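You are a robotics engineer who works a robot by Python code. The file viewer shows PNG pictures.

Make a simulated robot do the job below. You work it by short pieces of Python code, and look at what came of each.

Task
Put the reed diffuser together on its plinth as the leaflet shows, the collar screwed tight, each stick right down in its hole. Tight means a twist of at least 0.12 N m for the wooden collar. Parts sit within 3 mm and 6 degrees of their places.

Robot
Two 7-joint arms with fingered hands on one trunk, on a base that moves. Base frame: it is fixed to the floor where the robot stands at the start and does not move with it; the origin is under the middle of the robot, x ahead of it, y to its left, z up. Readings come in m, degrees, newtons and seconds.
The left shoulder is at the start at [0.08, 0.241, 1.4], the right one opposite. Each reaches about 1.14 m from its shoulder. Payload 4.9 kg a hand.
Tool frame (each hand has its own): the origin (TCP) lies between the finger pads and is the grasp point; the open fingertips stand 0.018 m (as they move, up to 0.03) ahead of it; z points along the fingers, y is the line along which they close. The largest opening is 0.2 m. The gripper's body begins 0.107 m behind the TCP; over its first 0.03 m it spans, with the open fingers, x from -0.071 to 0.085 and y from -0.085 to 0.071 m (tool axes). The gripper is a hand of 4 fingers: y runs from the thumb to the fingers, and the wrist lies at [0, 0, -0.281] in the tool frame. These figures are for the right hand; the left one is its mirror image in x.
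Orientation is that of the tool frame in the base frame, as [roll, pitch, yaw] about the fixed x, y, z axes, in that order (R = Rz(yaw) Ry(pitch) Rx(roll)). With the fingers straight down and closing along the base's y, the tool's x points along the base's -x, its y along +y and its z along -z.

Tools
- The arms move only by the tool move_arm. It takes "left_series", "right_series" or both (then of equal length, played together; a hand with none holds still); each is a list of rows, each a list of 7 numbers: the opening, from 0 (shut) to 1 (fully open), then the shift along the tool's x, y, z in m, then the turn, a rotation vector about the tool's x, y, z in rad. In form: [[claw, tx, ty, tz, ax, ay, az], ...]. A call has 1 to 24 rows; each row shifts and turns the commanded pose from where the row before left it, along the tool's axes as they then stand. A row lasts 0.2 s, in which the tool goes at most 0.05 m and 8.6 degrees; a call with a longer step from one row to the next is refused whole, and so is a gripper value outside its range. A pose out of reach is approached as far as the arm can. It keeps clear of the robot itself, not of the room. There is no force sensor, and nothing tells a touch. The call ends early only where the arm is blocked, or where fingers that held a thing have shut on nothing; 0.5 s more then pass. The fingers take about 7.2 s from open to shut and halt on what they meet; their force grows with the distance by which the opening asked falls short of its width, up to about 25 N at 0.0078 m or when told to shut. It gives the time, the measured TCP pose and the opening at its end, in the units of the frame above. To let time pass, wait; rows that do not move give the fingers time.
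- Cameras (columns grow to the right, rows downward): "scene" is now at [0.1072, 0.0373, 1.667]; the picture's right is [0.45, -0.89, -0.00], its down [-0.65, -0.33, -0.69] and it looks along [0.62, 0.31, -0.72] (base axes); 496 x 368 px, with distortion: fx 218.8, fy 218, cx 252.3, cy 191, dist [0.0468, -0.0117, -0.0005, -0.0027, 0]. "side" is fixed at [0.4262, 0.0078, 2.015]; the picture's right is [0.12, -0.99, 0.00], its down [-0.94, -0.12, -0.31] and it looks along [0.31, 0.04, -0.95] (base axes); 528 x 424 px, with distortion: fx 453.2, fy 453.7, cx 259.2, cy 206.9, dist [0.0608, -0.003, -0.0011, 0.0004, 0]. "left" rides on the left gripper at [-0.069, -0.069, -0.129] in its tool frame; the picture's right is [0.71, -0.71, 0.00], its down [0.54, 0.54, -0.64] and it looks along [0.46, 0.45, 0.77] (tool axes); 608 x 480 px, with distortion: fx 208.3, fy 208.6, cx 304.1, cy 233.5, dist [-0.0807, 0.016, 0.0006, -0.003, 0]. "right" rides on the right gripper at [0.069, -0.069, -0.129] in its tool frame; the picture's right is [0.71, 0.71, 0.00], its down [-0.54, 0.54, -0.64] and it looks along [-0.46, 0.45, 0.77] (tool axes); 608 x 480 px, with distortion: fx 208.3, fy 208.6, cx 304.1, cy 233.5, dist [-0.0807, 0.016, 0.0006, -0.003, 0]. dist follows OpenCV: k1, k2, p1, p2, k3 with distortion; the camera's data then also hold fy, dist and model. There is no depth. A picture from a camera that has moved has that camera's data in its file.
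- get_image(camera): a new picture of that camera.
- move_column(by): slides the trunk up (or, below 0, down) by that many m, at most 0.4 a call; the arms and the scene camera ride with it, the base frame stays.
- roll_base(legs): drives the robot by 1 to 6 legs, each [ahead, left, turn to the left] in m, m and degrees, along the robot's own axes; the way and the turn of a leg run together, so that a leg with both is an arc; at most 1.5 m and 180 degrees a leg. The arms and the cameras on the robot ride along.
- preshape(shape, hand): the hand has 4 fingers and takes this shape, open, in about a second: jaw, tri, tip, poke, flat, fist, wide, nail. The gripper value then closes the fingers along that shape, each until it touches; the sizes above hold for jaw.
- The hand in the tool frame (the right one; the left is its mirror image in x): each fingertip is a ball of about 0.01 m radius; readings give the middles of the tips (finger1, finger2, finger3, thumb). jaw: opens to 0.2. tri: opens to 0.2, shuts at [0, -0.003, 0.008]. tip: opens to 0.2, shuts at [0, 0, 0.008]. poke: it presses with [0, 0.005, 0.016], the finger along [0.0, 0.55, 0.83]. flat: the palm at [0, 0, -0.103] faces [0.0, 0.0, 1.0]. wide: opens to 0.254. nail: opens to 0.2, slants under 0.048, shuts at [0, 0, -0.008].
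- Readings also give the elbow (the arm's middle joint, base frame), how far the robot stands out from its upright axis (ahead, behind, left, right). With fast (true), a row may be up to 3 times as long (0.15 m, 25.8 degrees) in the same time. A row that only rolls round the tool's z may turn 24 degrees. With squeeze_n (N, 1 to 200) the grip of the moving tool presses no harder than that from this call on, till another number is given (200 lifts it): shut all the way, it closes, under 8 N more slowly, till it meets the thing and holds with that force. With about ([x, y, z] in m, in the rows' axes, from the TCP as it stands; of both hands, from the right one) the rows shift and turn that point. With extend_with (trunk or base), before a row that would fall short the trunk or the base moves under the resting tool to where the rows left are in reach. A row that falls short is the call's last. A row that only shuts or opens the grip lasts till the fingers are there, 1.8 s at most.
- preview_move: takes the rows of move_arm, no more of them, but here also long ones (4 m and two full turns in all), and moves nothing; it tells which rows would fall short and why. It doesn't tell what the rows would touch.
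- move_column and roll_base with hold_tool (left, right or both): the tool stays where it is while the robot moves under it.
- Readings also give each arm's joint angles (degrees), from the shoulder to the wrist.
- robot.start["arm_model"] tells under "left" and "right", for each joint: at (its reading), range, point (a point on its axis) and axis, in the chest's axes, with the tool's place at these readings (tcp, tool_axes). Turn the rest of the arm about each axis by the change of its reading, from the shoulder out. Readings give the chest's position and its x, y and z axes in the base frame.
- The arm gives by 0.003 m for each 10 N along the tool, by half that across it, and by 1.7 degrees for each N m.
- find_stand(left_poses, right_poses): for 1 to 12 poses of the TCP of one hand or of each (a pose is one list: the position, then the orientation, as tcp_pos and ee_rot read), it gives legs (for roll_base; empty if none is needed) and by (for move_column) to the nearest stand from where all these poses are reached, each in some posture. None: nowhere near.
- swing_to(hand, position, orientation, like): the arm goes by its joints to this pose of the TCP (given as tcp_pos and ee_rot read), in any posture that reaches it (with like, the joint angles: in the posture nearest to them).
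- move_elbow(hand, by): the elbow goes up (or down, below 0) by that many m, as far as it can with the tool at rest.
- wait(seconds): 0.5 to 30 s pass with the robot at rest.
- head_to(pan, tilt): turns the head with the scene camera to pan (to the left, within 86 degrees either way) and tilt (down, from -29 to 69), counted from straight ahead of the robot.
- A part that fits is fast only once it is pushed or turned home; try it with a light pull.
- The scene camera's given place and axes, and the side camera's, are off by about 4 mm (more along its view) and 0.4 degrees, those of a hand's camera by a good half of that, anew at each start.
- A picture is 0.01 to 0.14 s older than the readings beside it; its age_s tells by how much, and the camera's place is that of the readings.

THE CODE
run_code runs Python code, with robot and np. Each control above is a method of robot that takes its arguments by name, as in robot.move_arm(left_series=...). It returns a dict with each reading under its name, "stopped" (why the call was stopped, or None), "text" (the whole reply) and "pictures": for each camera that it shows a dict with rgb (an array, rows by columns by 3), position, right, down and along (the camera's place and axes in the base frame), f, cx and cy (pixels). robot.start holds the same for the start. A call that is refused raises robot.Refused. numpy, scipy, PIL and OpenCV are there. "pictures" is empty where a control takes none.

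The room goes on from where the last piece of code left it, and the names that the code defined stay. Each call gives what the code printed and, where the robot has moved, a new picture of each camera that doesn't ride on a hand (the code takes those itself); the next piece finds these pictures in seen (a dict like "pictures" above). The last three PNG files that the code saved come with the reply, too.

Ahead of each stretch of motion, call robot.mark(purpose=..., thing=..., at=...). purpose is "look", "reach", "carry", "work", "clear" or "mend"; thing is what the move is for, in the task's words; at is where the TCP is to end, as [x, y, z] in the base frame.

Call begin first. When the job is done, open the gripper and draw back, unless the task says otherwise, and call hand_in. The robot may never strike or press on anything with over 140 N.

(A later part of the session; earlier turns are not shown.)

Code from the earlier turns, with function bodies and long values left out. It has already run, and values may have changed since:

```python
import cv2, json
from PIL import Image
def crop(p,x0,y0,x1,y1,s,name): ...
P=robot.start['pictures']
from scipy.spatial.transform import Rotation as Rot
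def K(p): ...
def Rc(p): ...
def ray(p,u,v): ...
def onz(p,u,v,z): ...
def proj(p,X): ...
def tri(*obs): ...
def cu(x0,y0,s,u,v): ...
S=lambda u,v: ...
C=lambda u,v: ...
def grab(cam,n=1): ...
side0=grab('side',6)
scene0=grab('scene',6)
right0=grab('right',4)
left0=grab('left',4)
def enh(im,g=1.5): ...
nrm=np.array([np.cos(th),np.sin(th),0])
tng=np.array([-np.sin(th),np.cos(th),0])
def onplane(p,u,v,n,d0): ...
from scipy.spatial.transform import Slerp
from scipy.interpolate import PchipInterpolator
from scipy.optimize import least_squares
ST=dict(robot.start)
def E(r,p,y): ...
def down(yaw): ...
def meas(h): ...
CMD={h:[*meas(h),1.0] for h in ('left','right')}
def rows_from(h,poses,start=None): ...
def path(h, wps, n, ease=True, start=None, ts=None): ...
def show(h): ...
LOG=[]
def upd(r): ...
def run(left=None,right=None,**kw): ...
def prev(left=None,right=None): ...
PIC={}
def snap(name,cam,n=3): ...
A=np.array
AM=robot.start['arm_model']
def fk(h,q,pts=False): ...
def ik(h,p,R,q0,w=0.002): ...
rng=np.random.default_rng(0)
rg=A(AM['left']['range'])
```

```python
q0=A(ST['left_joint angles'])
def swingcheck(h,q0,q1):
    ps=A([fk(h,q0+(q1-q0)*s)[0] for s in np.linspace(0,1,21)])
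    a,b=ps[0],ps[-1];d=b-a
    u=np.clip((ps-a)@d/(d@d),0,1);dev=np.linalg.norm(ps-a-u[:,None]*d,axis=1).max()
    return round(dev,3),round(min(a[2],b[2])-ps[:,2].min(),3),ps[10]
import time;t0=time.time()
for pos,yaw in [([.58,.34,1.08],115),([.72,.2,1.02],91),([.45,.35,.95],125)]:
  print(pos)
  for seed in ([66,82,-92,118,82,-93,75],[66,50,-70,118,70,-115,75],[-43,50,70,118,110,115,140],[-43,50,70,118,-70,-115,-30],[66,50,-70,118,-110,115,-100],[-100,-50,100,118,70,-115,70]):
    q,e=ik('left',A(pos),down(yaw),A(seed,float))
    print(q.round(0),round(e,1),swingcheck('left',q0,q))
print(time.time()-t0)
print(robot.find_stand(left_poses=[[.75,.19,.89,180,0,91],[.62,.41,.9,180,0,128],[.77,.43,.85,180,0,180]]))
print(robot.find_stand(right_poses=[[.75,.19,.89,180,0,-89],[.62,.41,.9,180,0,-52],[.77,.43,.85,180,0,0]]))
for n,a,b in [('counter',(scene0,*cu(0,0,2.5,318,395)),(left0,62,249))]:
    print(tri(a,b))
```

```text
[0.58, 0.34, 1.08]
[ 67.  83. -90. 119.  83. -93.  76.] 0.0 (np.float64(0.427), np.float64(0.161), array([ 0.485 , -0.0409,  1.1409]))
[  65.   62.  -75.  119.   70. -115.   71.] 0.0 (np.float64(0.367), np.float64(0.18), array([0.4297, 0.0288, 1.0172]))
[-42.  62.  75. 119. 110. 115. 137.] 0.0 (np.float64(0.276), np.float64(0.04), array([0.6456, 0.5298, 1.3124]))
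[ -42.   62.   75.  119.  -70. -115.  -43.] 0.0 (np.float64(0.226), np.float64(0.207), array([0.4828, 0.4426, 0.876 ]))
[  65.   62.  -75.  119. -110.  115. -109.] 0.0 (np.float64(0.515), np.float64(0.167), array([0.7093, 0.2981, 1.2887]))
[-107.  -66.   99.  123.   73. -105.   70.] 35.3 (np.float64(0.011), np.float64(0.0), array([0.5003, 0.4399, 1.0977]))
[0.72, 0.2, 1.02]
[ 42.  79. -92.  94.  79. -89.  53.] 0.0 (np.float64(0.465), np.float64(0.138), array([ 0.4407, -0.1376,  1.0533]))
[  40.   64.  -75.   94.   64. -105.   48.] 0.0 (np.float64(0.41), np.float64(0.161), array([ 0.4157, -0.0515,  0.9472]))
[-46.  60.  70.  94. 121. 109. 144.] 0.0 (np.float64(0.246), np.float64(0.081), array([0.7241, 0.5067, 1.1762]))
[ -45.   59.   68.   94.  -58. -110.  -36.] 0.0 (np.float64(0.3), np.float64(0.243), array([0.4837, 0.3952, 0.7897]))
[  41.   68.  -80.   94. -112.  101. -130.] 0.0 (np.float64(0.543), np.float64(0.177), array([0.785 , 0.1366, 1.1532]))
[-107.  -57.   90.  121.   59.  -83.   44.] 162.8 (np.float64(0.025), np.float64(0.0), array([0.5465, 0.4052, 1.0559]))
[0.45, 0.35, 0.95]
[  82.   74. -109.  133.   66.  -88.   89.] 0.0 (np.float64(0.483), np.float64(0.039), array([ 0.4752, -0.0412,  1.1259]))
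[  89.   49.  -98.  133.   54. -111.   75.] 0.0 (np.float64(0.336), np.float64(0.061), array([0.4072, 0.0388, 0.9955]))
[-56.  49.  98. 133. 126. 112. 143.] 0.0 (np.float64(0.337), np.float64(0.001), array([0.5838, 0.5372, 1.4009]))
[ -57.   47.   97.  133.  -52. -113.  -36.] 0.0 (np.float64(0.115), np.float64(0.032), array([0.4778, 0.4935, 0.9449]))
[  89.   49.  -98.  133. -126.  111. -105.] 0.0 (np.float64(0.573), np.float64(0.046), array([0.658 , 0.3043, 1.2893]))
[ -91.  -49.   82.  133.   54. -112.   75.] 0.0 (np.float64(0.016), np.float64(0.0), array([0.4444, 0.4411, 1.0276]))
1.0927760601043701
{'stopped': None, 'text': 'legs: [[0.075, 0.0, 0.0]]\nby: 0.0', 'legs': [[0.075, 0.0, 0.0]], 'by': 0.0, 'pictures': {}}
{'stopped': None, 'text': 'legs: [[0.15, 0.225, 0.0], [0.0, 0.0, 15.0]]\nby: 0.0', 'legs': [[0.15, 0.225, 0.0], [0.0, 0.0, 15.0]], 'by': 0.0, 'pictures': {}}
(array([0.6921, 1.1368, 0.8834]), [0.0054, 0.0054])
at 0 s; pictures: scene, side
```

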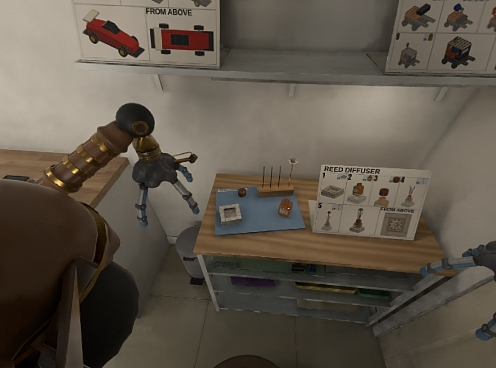

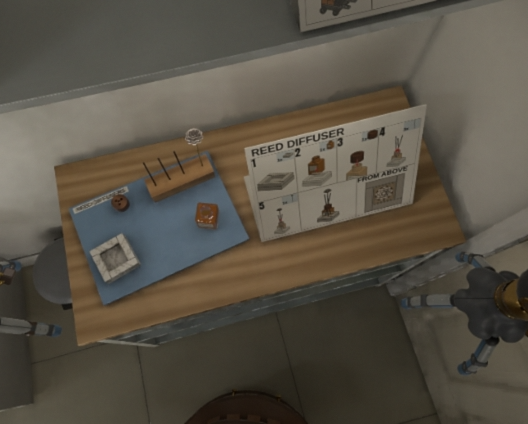

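```python
def tilt(az,al,roll=0): # fingers point to azimuth az, al degrees from straight down
    return Rot.from_euler('z',az,degrees=True)*Rot.from_euler('y',-al,degrees=True)*down(180)*Rot.from_euler('z',roll,degrees=True)
sv=dict(ST)
b=nrm*.11+tng*.11;print(b)
ST['chest position']=[b[0],b[1],1.4];ST['chest axes']=[nrm,tng,[0,0,1]]
q=A(sv['right_joint angles'])
for n,p,R in [('bot',[.75,.19,1.0],down(181)),('bot',[.75,.19,.89],down(181)),('pl',[.62,.41,.9],down(218)),('col',[.77,.43,.85],down(260)),('pl',[.62,.41,.94],down(260)),('pl',[.62,.41,.94],down(120)),('r1',[.825,.34,.98],tilt(32,50)),('fl',[.9,.228,1.03],tilt(32,50)),('ins',[.62,.41,1.1],tilt(32,50)),('ins',[.62,.41,1.15],tilt(32,50))]:
    q,e=ik('right',A(p),R,q);print(n,q.round(0),round(e,1),fk('right',q,True)[2][3])
q=A(sv['left_joint angles'])
for n,p,R in [('st',[.5,.52,.95],tilt(-30,40)),('st',[.58,.44,.87],tilt(-50,60))]:
    q,e=ik('left',A(p),R,q);print(n,q.round(0),round(e,1),fk('left',q,True)[2][3])
ST.update(sv)
def overlay(p,pts,name,box=None,s=2,g=1.3,lines=(),r=2):
    im=enh(p['rgb'],g); x0,y0,x1,y1=box or (0,0,im.shape[1],im.shape[0])
    o=cv2.resize(im[y0:y1,x0:x1],None,fx=s,fy=s,interpolation=cv2.INTER_CUBIC)
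    f=lambda X:((proj(p,X)-[x0,y0]+.5)*s-.5)
    if len(pts):
        for u in f(pts): cv2.circle(o,tuple(int(v*16) for v in u),r*16,(0,255,0),-1,cv2.LINE_AA,4)
    for L in lines: cv2.polylines(o,[(f(L)*16).astype(np.int32)],False,(0,255,0),1,cv2.LINE_AA,4)
    Image.fromarray(o).save(name)
NT=lambda n,t,z:nrm*n+tng*t+A([0,0,z])
overlay(left0,[NT(n,t,0) for n in (0,.2,.4) for t in (.4,.6,.8,1.0)],'a.png',lines=[[NT(.2,.86,z) for z in np.linspace(0,1.0,10)]])
overlay(right0,[],'b.png',lines=[[NT(n,.86,z) for z in np.linspace(0,1.2,10)] for n in (.2,.5)])
```

```text
[0.0618 0.1428 0.    ]
bot [  47.   65.  -84.  104.   67. -101.  -16.] 0.0 [ 0.6065 -0.1941  1.2169]
bot [ 48.  58. -91.  98.  59. -94. -20.] 0.0 [ 0.5797 -0.1884  1.1655]
pl [ 21.  61. -90.  94.  62. -92. -34.] 0.0 [ 0.6138 -0.0048  1.1875]
col [ 12.  69. -95.  62.  74. -76. -95.] 0.0 [0.6262 0.0566 1.2402]
pl [ 20.  73. -97.  96.  72. -86. -71.] 0.0 [ 0.6463 -0.0017  1.2645]
pl [  15.   45.  -65.   96.   44. -112.   53.] 0.0 [0.543  0.0217 1.0961]
r1 [  46.   64. -104.  110.   16.  -64.  -20.] 0.0 [ 0.6008 -0.185   1.1991]
fl [  58.   73. -103.  111.   27.  -53.  -29.] 0.0 [ 0.5864 -0.2761  1.2627]
ins [ 29.  68. -97. 132.  18. -98.  -6.] 0.0 [ 0.6361 -0.0647  1.2285]
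ins [  27.   71.  -91.  133.   24. -101.   -7.] 0.0 [ 0.6453 -0.0546  1.2521]
st [-86. -46.  71. 130.  55. -67.  76.] 0.0 [-0.0537  0.6952  1.0816]
st [-92. -31.  74. 105.  80. -59.  28.] 0.0 [0.0091 0.6133 1.0099]
at 0 s; pictures: a.png, b.png
```

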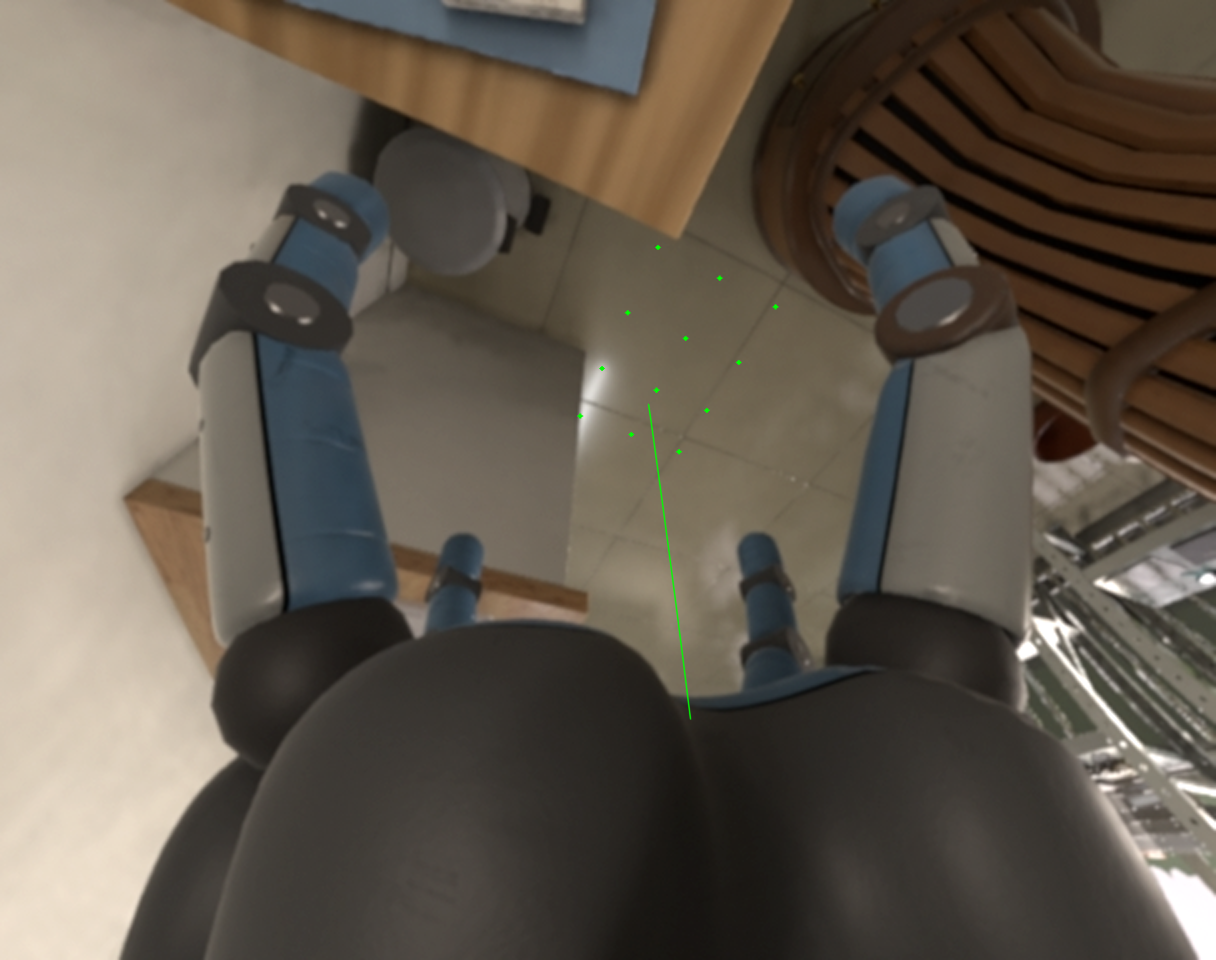

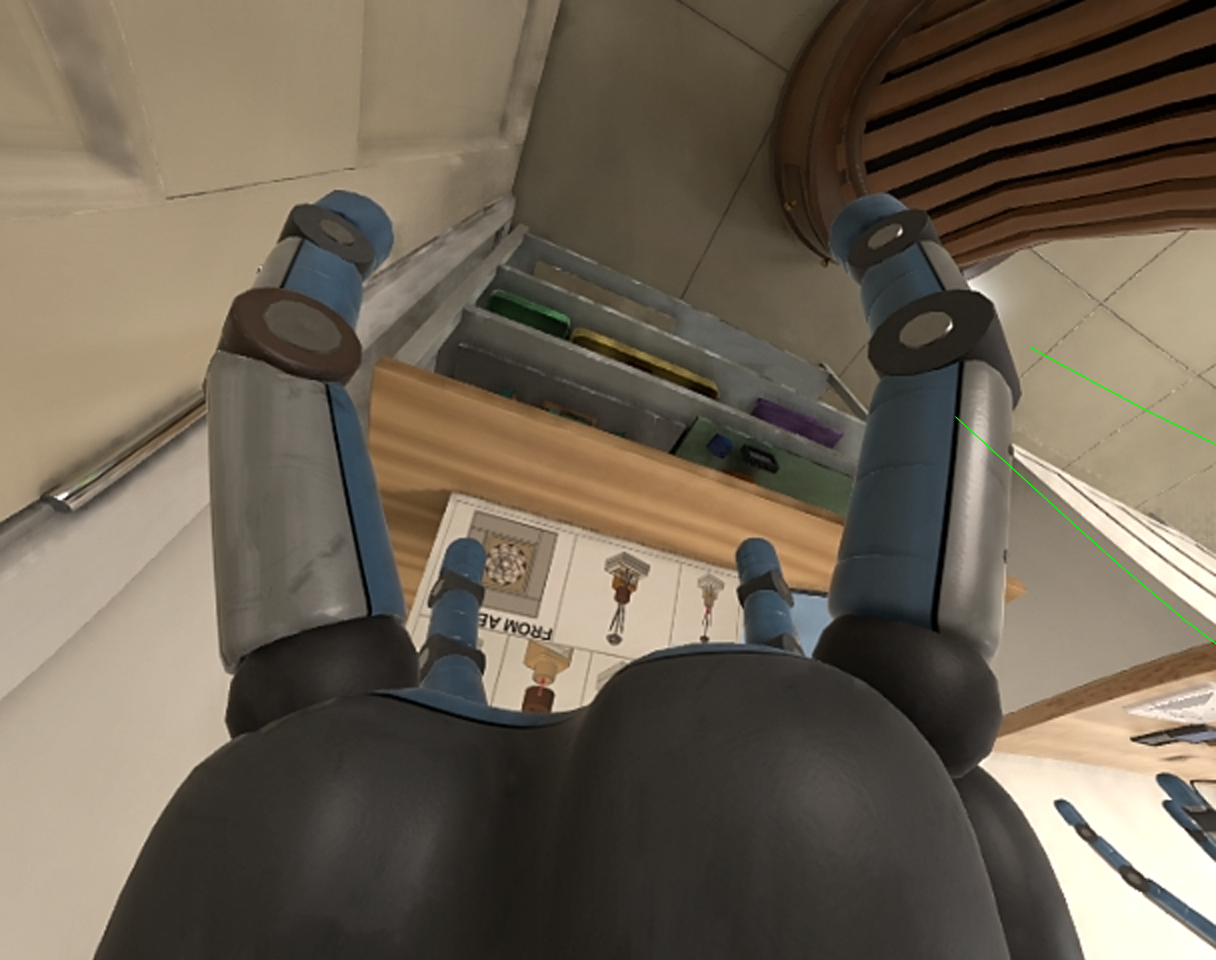

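```python
pr=path('right',[(A([.52,-.12,1.03]),down(160),.65)],12)
r=prev(right=pr)
if 'fall short' not in r['text']:
    robot.mark(purpose='reach',thing='bottle',at=[0.75,0.19,0.885])
    run(right=pr)
    r=robot.roll_base(legs=[[0.087,0.131,21.7]]);upd(r);print(r['text'])
    for h in CMD: CMD[h][0],CMD[h][1]=meas(h)
    p=snap('R1','right');crop(enh(p['rgb'],1.2),0,0,608,480,2,'a.png')
    snap('L1','left');snap('S1','side');snap('C1','scene')
```

```text
every row is in reach
right fingertips at the last pose, as now bent (base frame): [[0.416, -0.083, 1.023], [0.556, -0.018, 1.024], [0.621, -0.158, 1.024], [0.481, -0.224, 1.023]]
right t 3.5 pos [ 0.5187 -0.1217  1.0335] rot [180.0, 0.3, 160.2] gap 0.1294 err mm [-1.3 -1.7  3.5] deg [-0.1  -0.28  0.2 ] 
  q [46.3, 71.8, -91.9, 127.3, 73.8, -99.4, 9.9] elbow [0.4022, -0.5199, 1.2622] chest [0.0039, 0.0021, 1.4] 
  tips [[0.0739, 0.0005, 0.0076], [0.0001, 0.0742, 0.0078], [-0.0746, 0.0001, 0.008], [-0.0003, -0.0749, 0.0084]]
t: 5.6
left_tcp_pos: [0.2686, 0.7784, 1.1206]
left_ee_rot: [-179.7, 0.1, -158.4]
left_finger_gap: 0.2
left_shape: jaw
left_fingertips: [[-0.11, 0.0, 0.0085], [0.0005, 0.1098, 0.0084], [0.1096, -0.001, 0.0075], [-0.0006, -0.1103, 0.0075]]
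left_joint angles: [-83.7, -66.4, 104.4, 130.8, 80.2, -115.2, 119.3]
left_elbow: [-0.1132, 0.7813, 1.2303]
right_tcp_pos: [0.5872, 0.2256, 1.0328]
right_ee_rot: [-179.9, 0.2, -178.3]
right_finger_gap: 0.1295
right_shape: jaw
right_fingertips: [[0.0739, 0.0005, 0.0076], [0.0001, 0.0742, 0.0078], [-0.0746, 0.0001, 0.008], [-0.0003, -0.0749, 0.0084]]
right_joint angles: [46.2, 71.8, -91.9, 127.2, 73.9, -99.4, 9.9]
right_elbow: [0.6268, -0.1878, 1.2605]
trunk travel left (down, up): [-0.418, 0.422]
robot x, y, heading: [0.0632, 0.1478, 21.8]
stands out: [0.625, 0.3, 0.748, 0.597]
chest position: [0.065, 0.151, 1.399]
chest axes: [[0.9291, 0.3697, -0.0036], [-0.3697, 0.9292, -0.0023], [0.0025, 0.0035, 1.0]]
head pan, tilt: [26.9, 46.2]
at 6 s; pictures: scene, side, a.png
```

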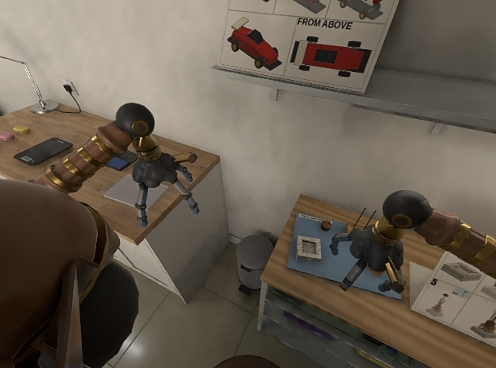

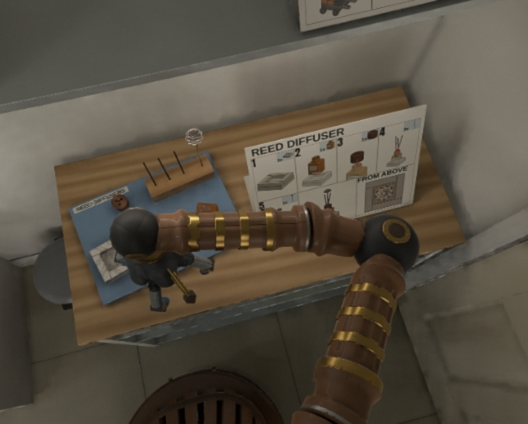

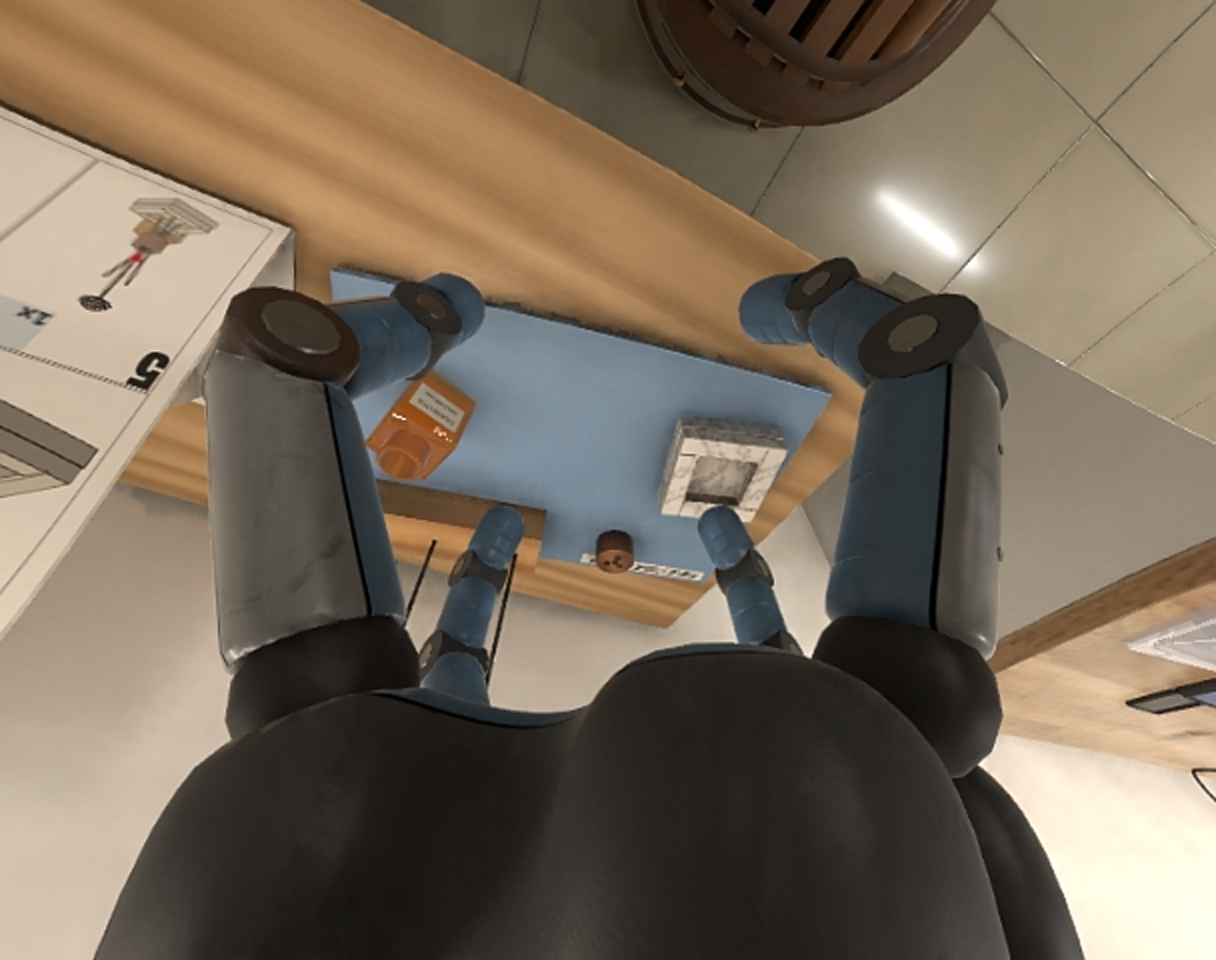

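```python
for n,h in (('R1','right'),('L1','left'),('right0','right'),('left0','left')):
    p=PIC[n];pp=A(p['st'][h+'_tcp_pos']);R=E(*p['st'][h+'_ee_rot']); print(n,p['position'],R.inv().apply(p['position']-pp)); print(R.inv().as_matrix()@Rc(p))
p=PIC['R1']
overlay(p,[],'a.png',(170,175,250,250),12,1.2)
overlay(p,[],'b.png',(285,185,425,300),9,1.2)
crop(enh(p['rgb'][::-1,::-1],1.2),608-130,480-175,608-20,480-85,9,'c.png')
```

```text
R1 [0.5207 0.1549 1.1625] [ 0.0681 -0.0689 -0.1298]
[[ 0.7085 -0.5416 -0.4525]
 [ 0.7058  0.5426  0.4555]
 [-0.0012 -0.6421  0.7666]]
L1 [0.3597 0.7386 1.2499] [-0.0703 -0.0712 -0.1288]
[[ 0.706   0.5427  0.455 ]
 [-0.7082  0.5417  0.4527]
 [-0.0008 -0.6418  0.7668]]
right0 [ 0.4979 -0.4561  1.209 ] [ 0.0699 -0.0695 -0.1305]
[[ 0.7082 -0.5399 -0.4549]
 [ 0.706   0.542   0.4559]
 [ 0.0004 -0.644   0.765 ]]
left0 [0.4955 0.4391 1.2498] [-0.0698 -0.0693 -0.1276]
[[ 0.7076  0.5395  0.4563]
 [-0.7066  0.5421  0.4549]
 [-0.002  -0.6443  0.7648]]
at 6 s; pictures: a.png, b.png, c.png
```

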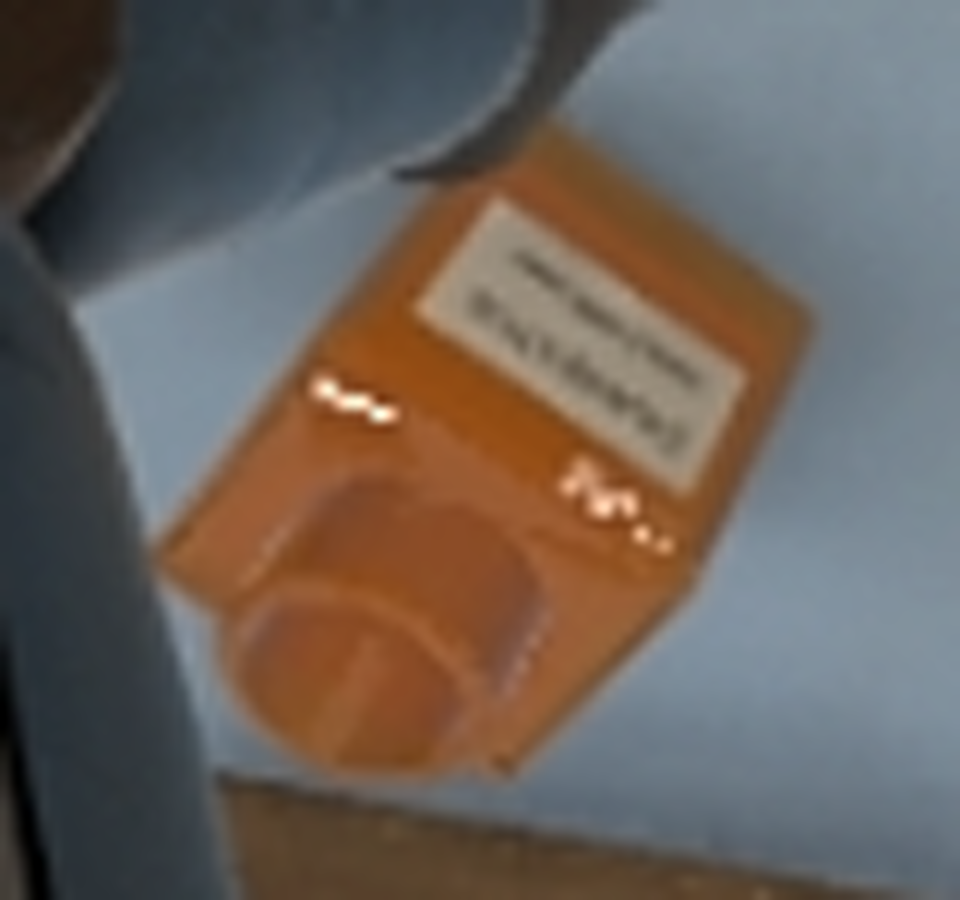

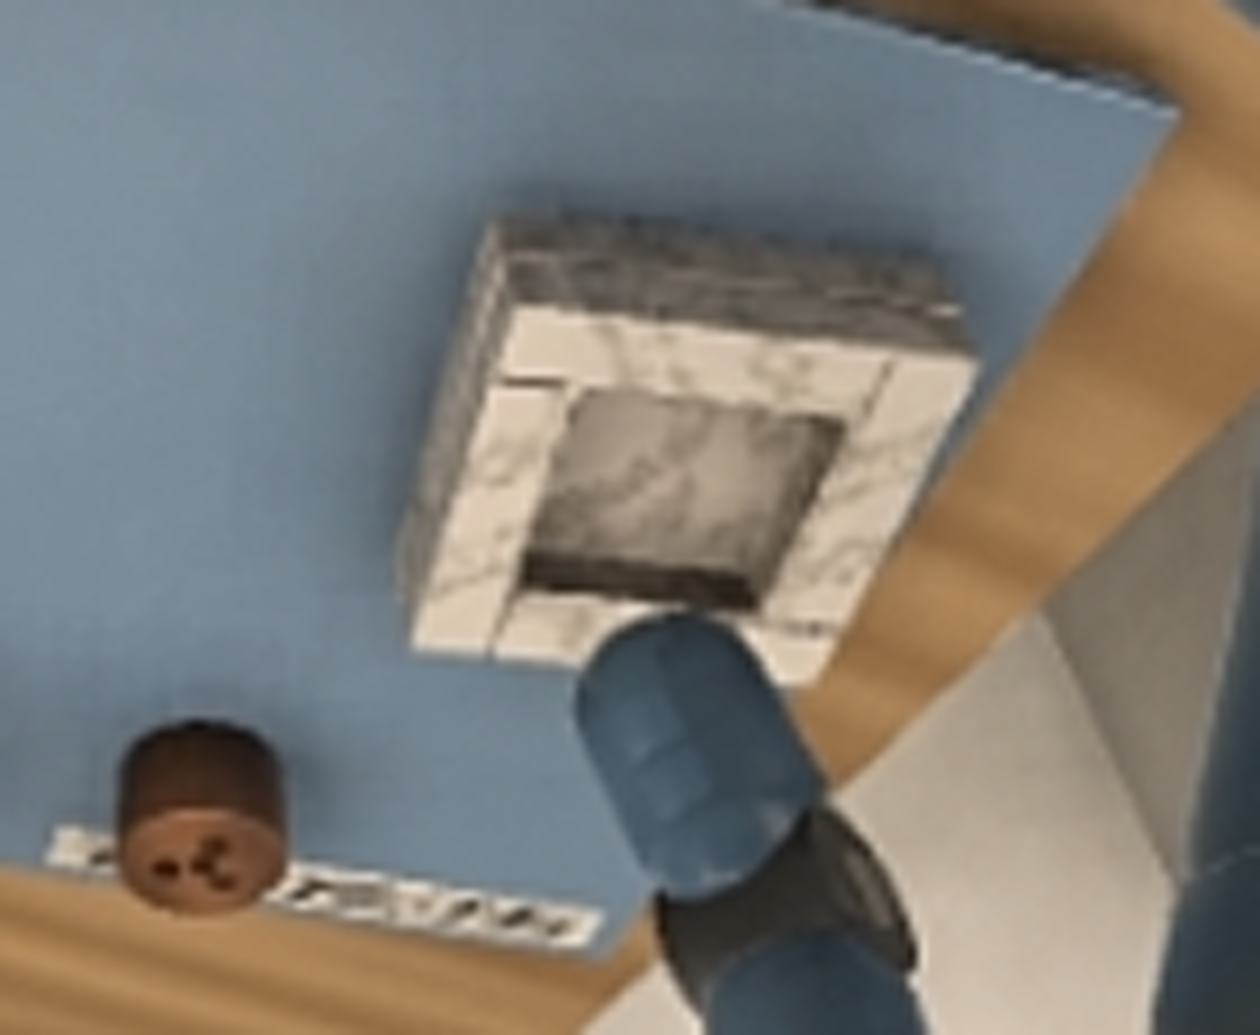

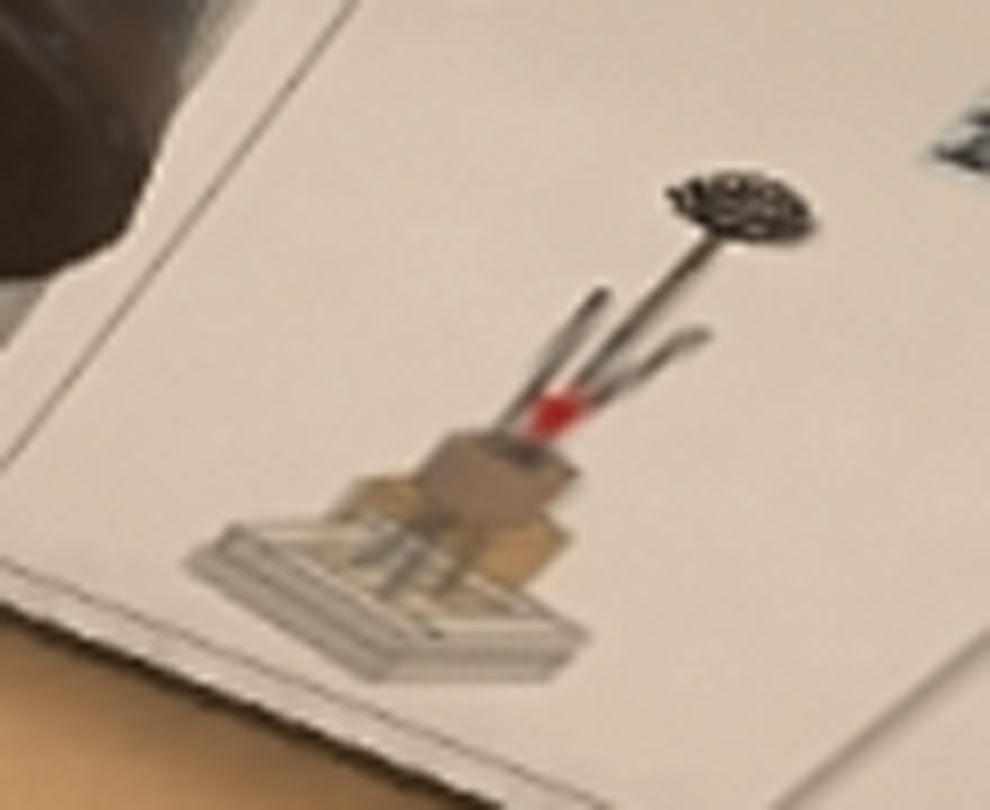

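```python
OBS=[]
def add(pic,box,s,sig=.5,**k):
    for n,uv in k.items(): OBS.append((pic,n,A(cu(box[0],box[1],s,*uv)),sig))
add('R1',(285,185),9,matFL=(1180,112),matBL=(605,960),ptFR=(514,305),ptFL=(979,358),ptBL=(815,686),ptBR=(411,648),pkFR=(572,385),pkFL=(850,417),pkBL=(759,611),pkBR=(517,590),col=(203,862))
add('R1',(285,185),9,1.,pbFR=(492,218),pbFL=(935,265),pbBR=(395,560),pfBR=(525,552),pfBL=(750,573))
add('R1',(0,0),2,.7,matFR=(331,268),leafBL=(294,230),tabBL=(667,627))
add('side0',(60,115),5,matFL=(220,948),matFR=(945,615),matBL=(45,468),matBR=(738,180),ptBL=(150,683),ptBR=(310,592),ptFR=(392,738),ptFL=(228,836),pkBL=(200,697),pkBR=(293,640),pkFR=(340,722),pkFL=(248,782),r1t=(418,238),r1b=(478,352),r2t=(492,214),r2b=(550,323),r3t=(570,181),r3b=(620,294),flt=(670,105),flb=(712,255))
add('side0',(100,180),24,col=(455,515))
add('side0',(0,0),2.5,.6,tabBL=(136,415),tabFL=(195,863),tabFR=(1165,603),tabBR=(1005,216))
add('side0',(235,95),6,leafBL=(160,882),leafTL=(60,320),leafTR=(1150,57),leafBR=(1067,652))
add('scene0',(190,140),5,.6,matFL=(126,476),matFR=(577,440),matBL=(131,243),ptBL=(146,325),ptBR=(243,319),ptFR=(259,394),ptFL=(153,408),col=(259,250),r1t=(371,131),r1b=(364,238),r2t=(410,131),r2b=(404,237),r3t=(453,129),r3b=(443,235),flt=(516,103),flb=(496,232),leafBL=(613,460),leafTL=(657,123),leafTR=(1208,152),leafBR=(1119,499),tabBL=(134,168),tabFL=(18,558))
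add('right0',(0,0),2,.7,leafBR=(452,492),tabFR=(376,362))
add('left0',(0,0),2,.7,matFL=(638,93),tabFL=(676,238))
add('R1',(170,175),12,.8,bn=(350,680),bbFL=(820,312),bbFR=(553,115),btFL=(697,585),btFR=(320,350),btBR=(157,562),btBL=(510,778))
add('side0',(185,195),20,.8,btBL=(255,145),btBR=(655,190),btFL=(205,510),btFR=(605,555),bn=(410,300),bbFL=(270,650),bbFR=(640,695))
SG=dict(FL=(-1,1),FR=(-1,-1),BL=(1,1),BR=(1,-1))
def sq(x,y,a,hx,hy,z,c):
    s=SG[c];a=np.radians(a);return A([x+np.cos(a)*s[0]*hx-np.sin(a)*s[1]*hy,y+np.sin(a)*s[0]*hx+np.cos(a)*s[1]*hy,z])
M=dict(mx=.73,my=.32,ma=32,mhx=.14,mhy=.2,mz=.83,px=.62,py=.41,pa=38,ph=.048,pk=.028,pz=.865,pf=.85,bx=.75,by=.19,ba=1,bh=.027,bz=.89,bnz=.91)
FREE={}
CAL={c:np.zeros(6) for c in ('side','scene','left','right')}
def cal(p,d=None):
    d=CAL[p['cam']] if d is None else d
    R=Rc(p);q=dict(p);q['position']=p['position']+R@d[:3];R=R@Rot.from_rotvec(d[3:]).as_matrix();q['right'],q['down'],q['along']=R.T;return q
def mpt(n,m,F):
    k,c=n[:-2],n[-2:]
    if c in SG:
        if k=='mat':return sq(m['mx'],m['my'],m['ma'],m['mhx'],m['mhy'],m['mz'],c)
        if k in('pt','pb','pk','pf'):
            h=m['ph'] if k in('pt','pb') else m['pk'];return sq(m['px'],m['py'],m['pa'],h,h,dict(pt=m['pz'],pk=m['pz'],pb=m['mz'],pf=m['pf'])[k],c)
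        if k in('bt','bb'):return sq(m['bx'],m['by'],m['ba'],m['bh'],m['bh'],m['bz'] if k=='bt' else m['mz'],c)
    if n=='bn':return A([m['bx'],m['by'],m['bnz']])
    return F.get(n)
def BA(verbose=True):
    for n in {o[1] for o in OBS}:
        if mpt(n,M,FREE) is None:
            ob=[(cal(PIC[o[0]]),*o[2]) for o in OBS if o[1]==n]
            if len(ob)>1: FREE[n]=tri(*ob)[0]
    mk,fk_,ck=list(M),list(FREE),list(CAL)
    O=[o for o in OBS if mpt(o[1],M,FREE) is not None];pics=sorted({o[0] for o in O});O.sort(key=lambda o:o[0])
    def un(x):
        return dict(zip(mk,x)),dict(zip(fk_,x[len(mk):len(mk)+3*len(fk_)].reshape(-1,3))),dict(zip(ck,x[len(mk)+3*len(fk_):].reshape(-1,6)))
    def f(x):
        m,F,Cc=un(x);r=[]
        for pn in pics:
            oo=[o for o in O if o[0]==pn];p=cal(PIC[pn],Cc[PIC[pn]['cam']])
            r.append(((proj(p,[mpt(o[1],m,F) for o in oo])-A([o[2] for o in oo]))/A([o[3] for o in oo])[:,None]).ravel())
        for c in ck:
            k=1 if c in('side','scene') else .55
            r.append(Cc[c]/(k*A([.003,.003,.005,.005,.005,.005])))
        return np.concatenate(r)
    x0=np.r_[[M[k] for k in mk],np.ravel([FREE[k] for k in fk_]),np.ravel([CAL[k] for k in ck])]
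    s=least_squares(f,x0,x_scale='jac',loss='soft_l1',f_scale=1.5,max_nfev=25)
    m,F,Cc=un(s.x);M.update(m);FREE.update(F);CAL.update(Cc)
    if verbose:
        print({k:round(float(v),4) for k,v in M.items()});print(FREE)
        for c in ck:print(c,CAL[c][:3]*1e3,np.degrees(CAL[c][3:]))
        rr=s.fun[:2*len(O)].reshape(-1,2);print('rms',np.sqrt((rr**2).mean()),[(o[0],o[1],(e*o[3]).round(1)) for o,e in zip(O,rr) if np.linalg.norm(e)>2.2])
BA()
```

```text
{'mx': 0.7234, 'my': 0.3134, 'ma': 32.3124, 'mhx': 0.1387, 'mhy': 0.198, 'mz': 0.8608, 'px': 0.6164, 'py': 0.3996, 'pa': 39.5341, 'ph': 0.0447, 'pk': 0.0261, 'pz': 0.8894, 'pf': 0.878, 'bx': 0.7507, 'by': 0.1848, 'ba': 1.1398, 'bh': 0.024, 'bz': 0.9222, 'bnz': 0.9428}
{'r2b': array([0.8341, 0.2966, 0.9024]), 'flb': array([0.8835, 0.2188, 0.9011]), 'tabBL': array([0.854 , 0.634 , 0.8428]), 'r3b': array([0.8553, 0.2634, 0.9014]), 'tabFR': array([ 0.7834, -0.4942,  0.8372]), 'leafTR': array([ 1.01  , -0.2957,  1.1048]), 'col': array([0.7633, 0.421 , 0.8866]), 'tabFL': array([0.4012, 0.4507, 0.8434]), 'r3t': array([0.8578, 0.2666, 1.0338]), 'r2t': array([0.8359, 0.2994, 1.0351]), 'leafBL': array([0.7102, 0.039 , 0.8523]), 'r1t': array([0.8193, 0.3309, 1.0356]), 'r1b': array([0.8125, 0.33  , 0.9049]), 'flt': array([0.8925, 0.2218, 1.0552]), 'leafBR': array([ 0.8654, -0.3506,  0.853 ]), 'leafTL': array([0.8518, 0.0947, 1.1078])}
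side [-1.2773 -0.1333  2.5374] [-0.0606 -0.0196 -0.1496]
scene [ 1.797  -0.8948 -2.5489] [ 0.2452  0.446  -0.0656]
left [-1.1484  0.6588  0.9183] [-0.0495 -0.0466 -0.0419]
right [-0.3946 -1.2933 -1.7254] [ 0.0921 -0.0707 -0.0909]
rms 0.6796075882749459 [('R1', 'pkFR', array([1.5, 0.8])), ('R1', 'bbFR', array([-2.6, -1.6])), ('scene0', 'ptBL', array([-0. ,  1.5]))]
at 6 s; pictures: none, as the robot has not moved
```

```python
MNT={'right':(A([.069,-.069,-.129]),A([[.7071,.7071,0],[-.5417,.5417,-.6428],[-.4545,.4545,.766]]).T),'left':(A([-.069,-.069,-.129]),A([[.7071,-.7071,0],[.5417,.5417,-.6428],[.4545,.4545,.766]]).T)}
def tcp_of(p):
    o,m=MNT[p['cam']];R=Rot.from_matrix(Rc(p))*Rot.from_matrix(m).inv();return p['position']-R.apply(o),R
for h,n in (('right','R1'),('left','L1')):
    CMD[h][0],CMD[h][1]=tcp_of(PIC[n]);print(CMD[h][0],CMD[h][1].as_euler('xyz',degrees=True))
pr=path('right',[(A([.75,.185,1.0]),down(181),.45)],20)
pl=path('left',[(A([.47,.46,.965]),tilt(-25,65,-45),.45)],20)
r=prev(left=pl,right=pr)
if 'fall short' not in r['text']:
    robot.mark(purpose='reach',thing='bottle',at=[0.75,0.185,0.905])
    run(left=pl,right=pr)
    overlay(snap('R2','right'),[],'a.png',g=1.1);overlay(snap('L2','left'),[],'b.png',g=1.2);snap('S2','side');snap('C2','scene')
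    for n in ('R2','L2'):
        a,b=tcp_of(PIC[n]);print(a,b.as_euler('xyz',degrees=True))
```

```text
[0.5877 0.2259 1.0335] [-179.9113    0.1128 -178.1907]
[0.2706 0.7765 1.1203] [-179.6175    0.1168 -158.309 ]
every row is in reach
left fingertips at the last pose, as now bent (base frame): [[0.538, 0.513, 1.033], [0.478, 0.541, 0.892], [0.413, 0.4, 0.892], [0.472, 0.372, 1.032]]
right fingertips at the last pose, as now bent (base frame): [[0.676, 0.183, 0.992], [0.749, 0.259, 0.992], [0.825, 0.185, 0.992], [0.752, 0.109, 0.992]]
left t 10.7 pos [0.4675 0.4589 0.9656] rot [-123.7, 39.7, -137.9] gap 0.0903 err mm [-2.5 -1.1  0.6] deg [0.06 0.27 0.2 ] 
  q [-41.1, -36.3, 37.6, 135.7, 60.0, -50.1, 93.6] elbow [-0.1693, 0.5015, 1.0211] chest [0.0648, 0.1467, 1.3989] 
  tips [[-0.0542, -0.0002, 0.0078], [0.0003, 0.0545, 0.0082], [0.0539, 0.0, 0.0081], [-0.0006, -0.055, 0.0082]]
right t 10.7 pos [0.751  0.1833 1.0006] rot [179.7, 0.1, -179.2] gap 0.0901 err mm [ 1.  -1.7  0.6] deg [ 0.3 -0.1 -0.2] 
  q [49.7, 72.8, -90.8, 106.1, 73.1, -93.5, -13.2] elbow [0.6207, -0.2138, 1.265] chest [0.0648, 0.1467, 1.3989] 
  tips [[0.0553, -0.0006, 0.0082], [-0.0002, 0.0551, 0.0083], [-0.0553, -0.0007, 0.0073], [-0.0006, -0.0557, 0.008]]
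[0.7513 0.1849 0.9997] [ 179.675     0.0445 -179.1613]
[0.4677 0.4603 0.9654] [-123.8412   39.7447 -137.948 ]
at 11 s; pictures: scene, side, a.png, b.png
```

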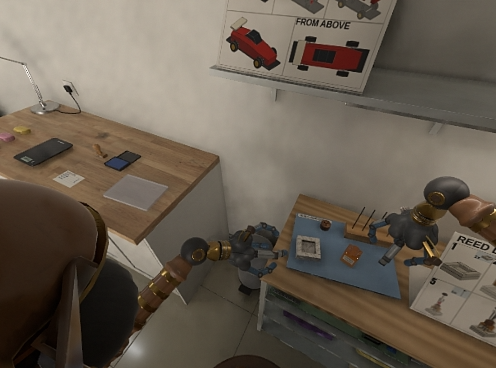

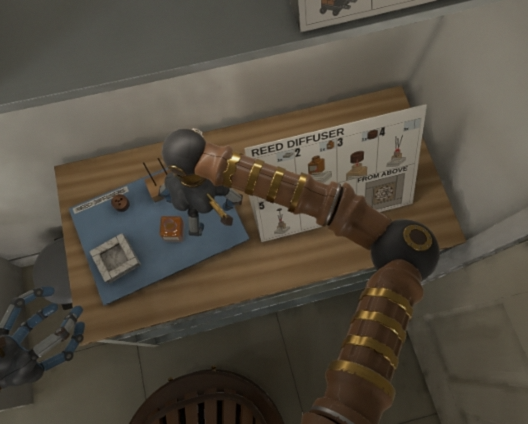

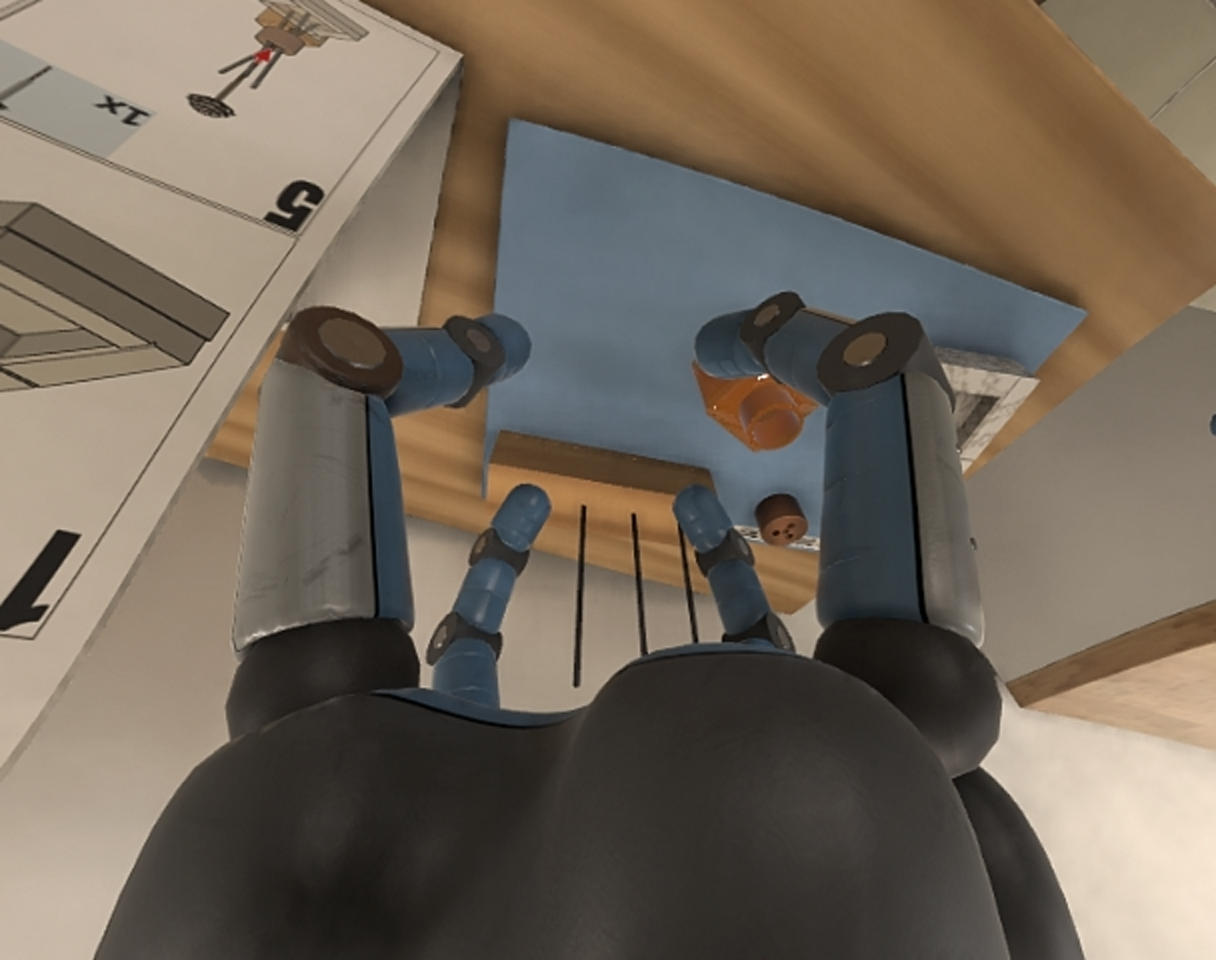

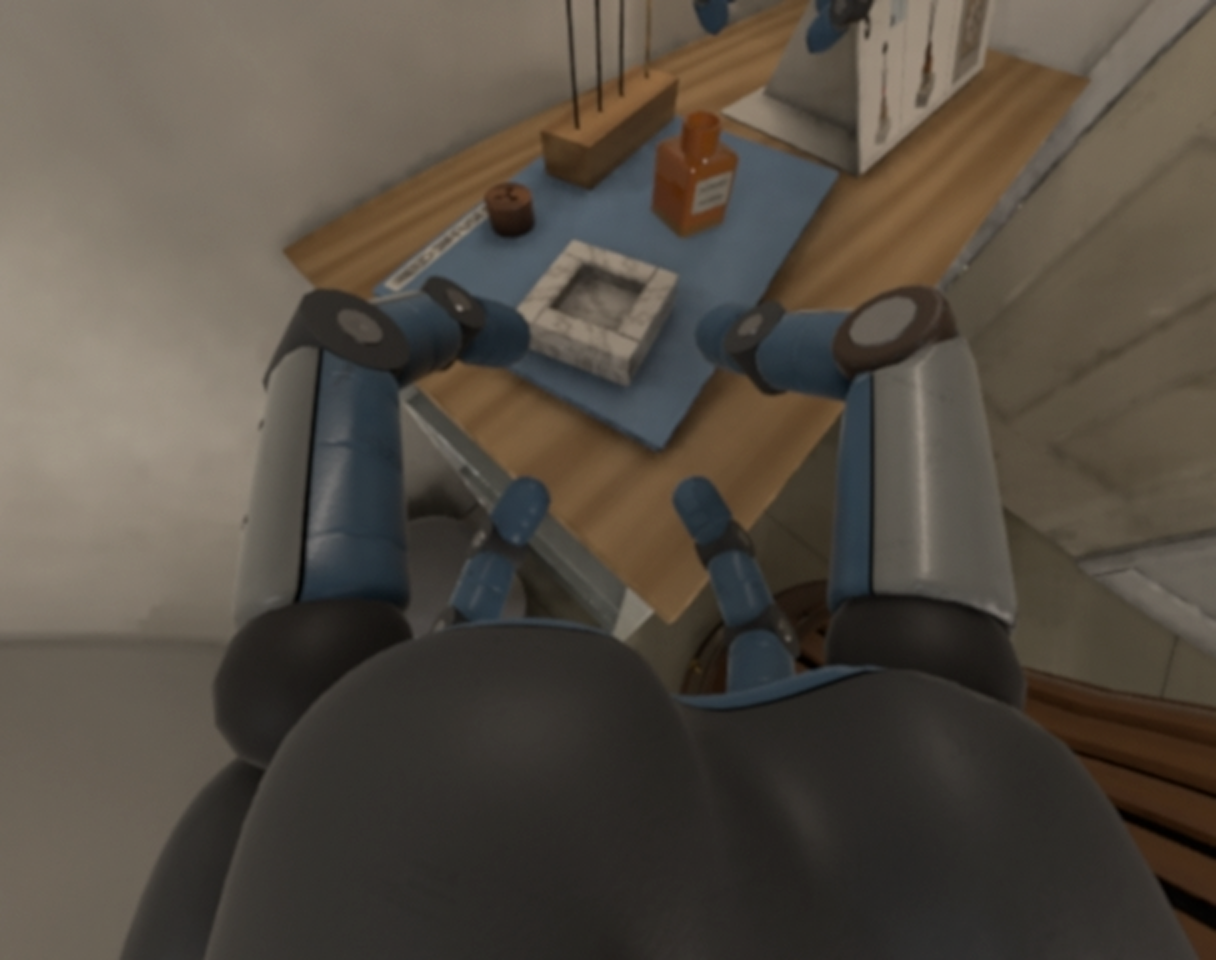

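```python
overlay(PIC['L2'],[],'a.png',(230,25,390,135),8,1.6)
overlay(PIC['L2'],[],'b.png',(245,110,355,235),8,1.6)
overlay(PIC['R2'],[],'c.png',(280,170,420,290),8,1.3)
```

```text
at 11 s; pictures: a.png, b.png, c.png
```

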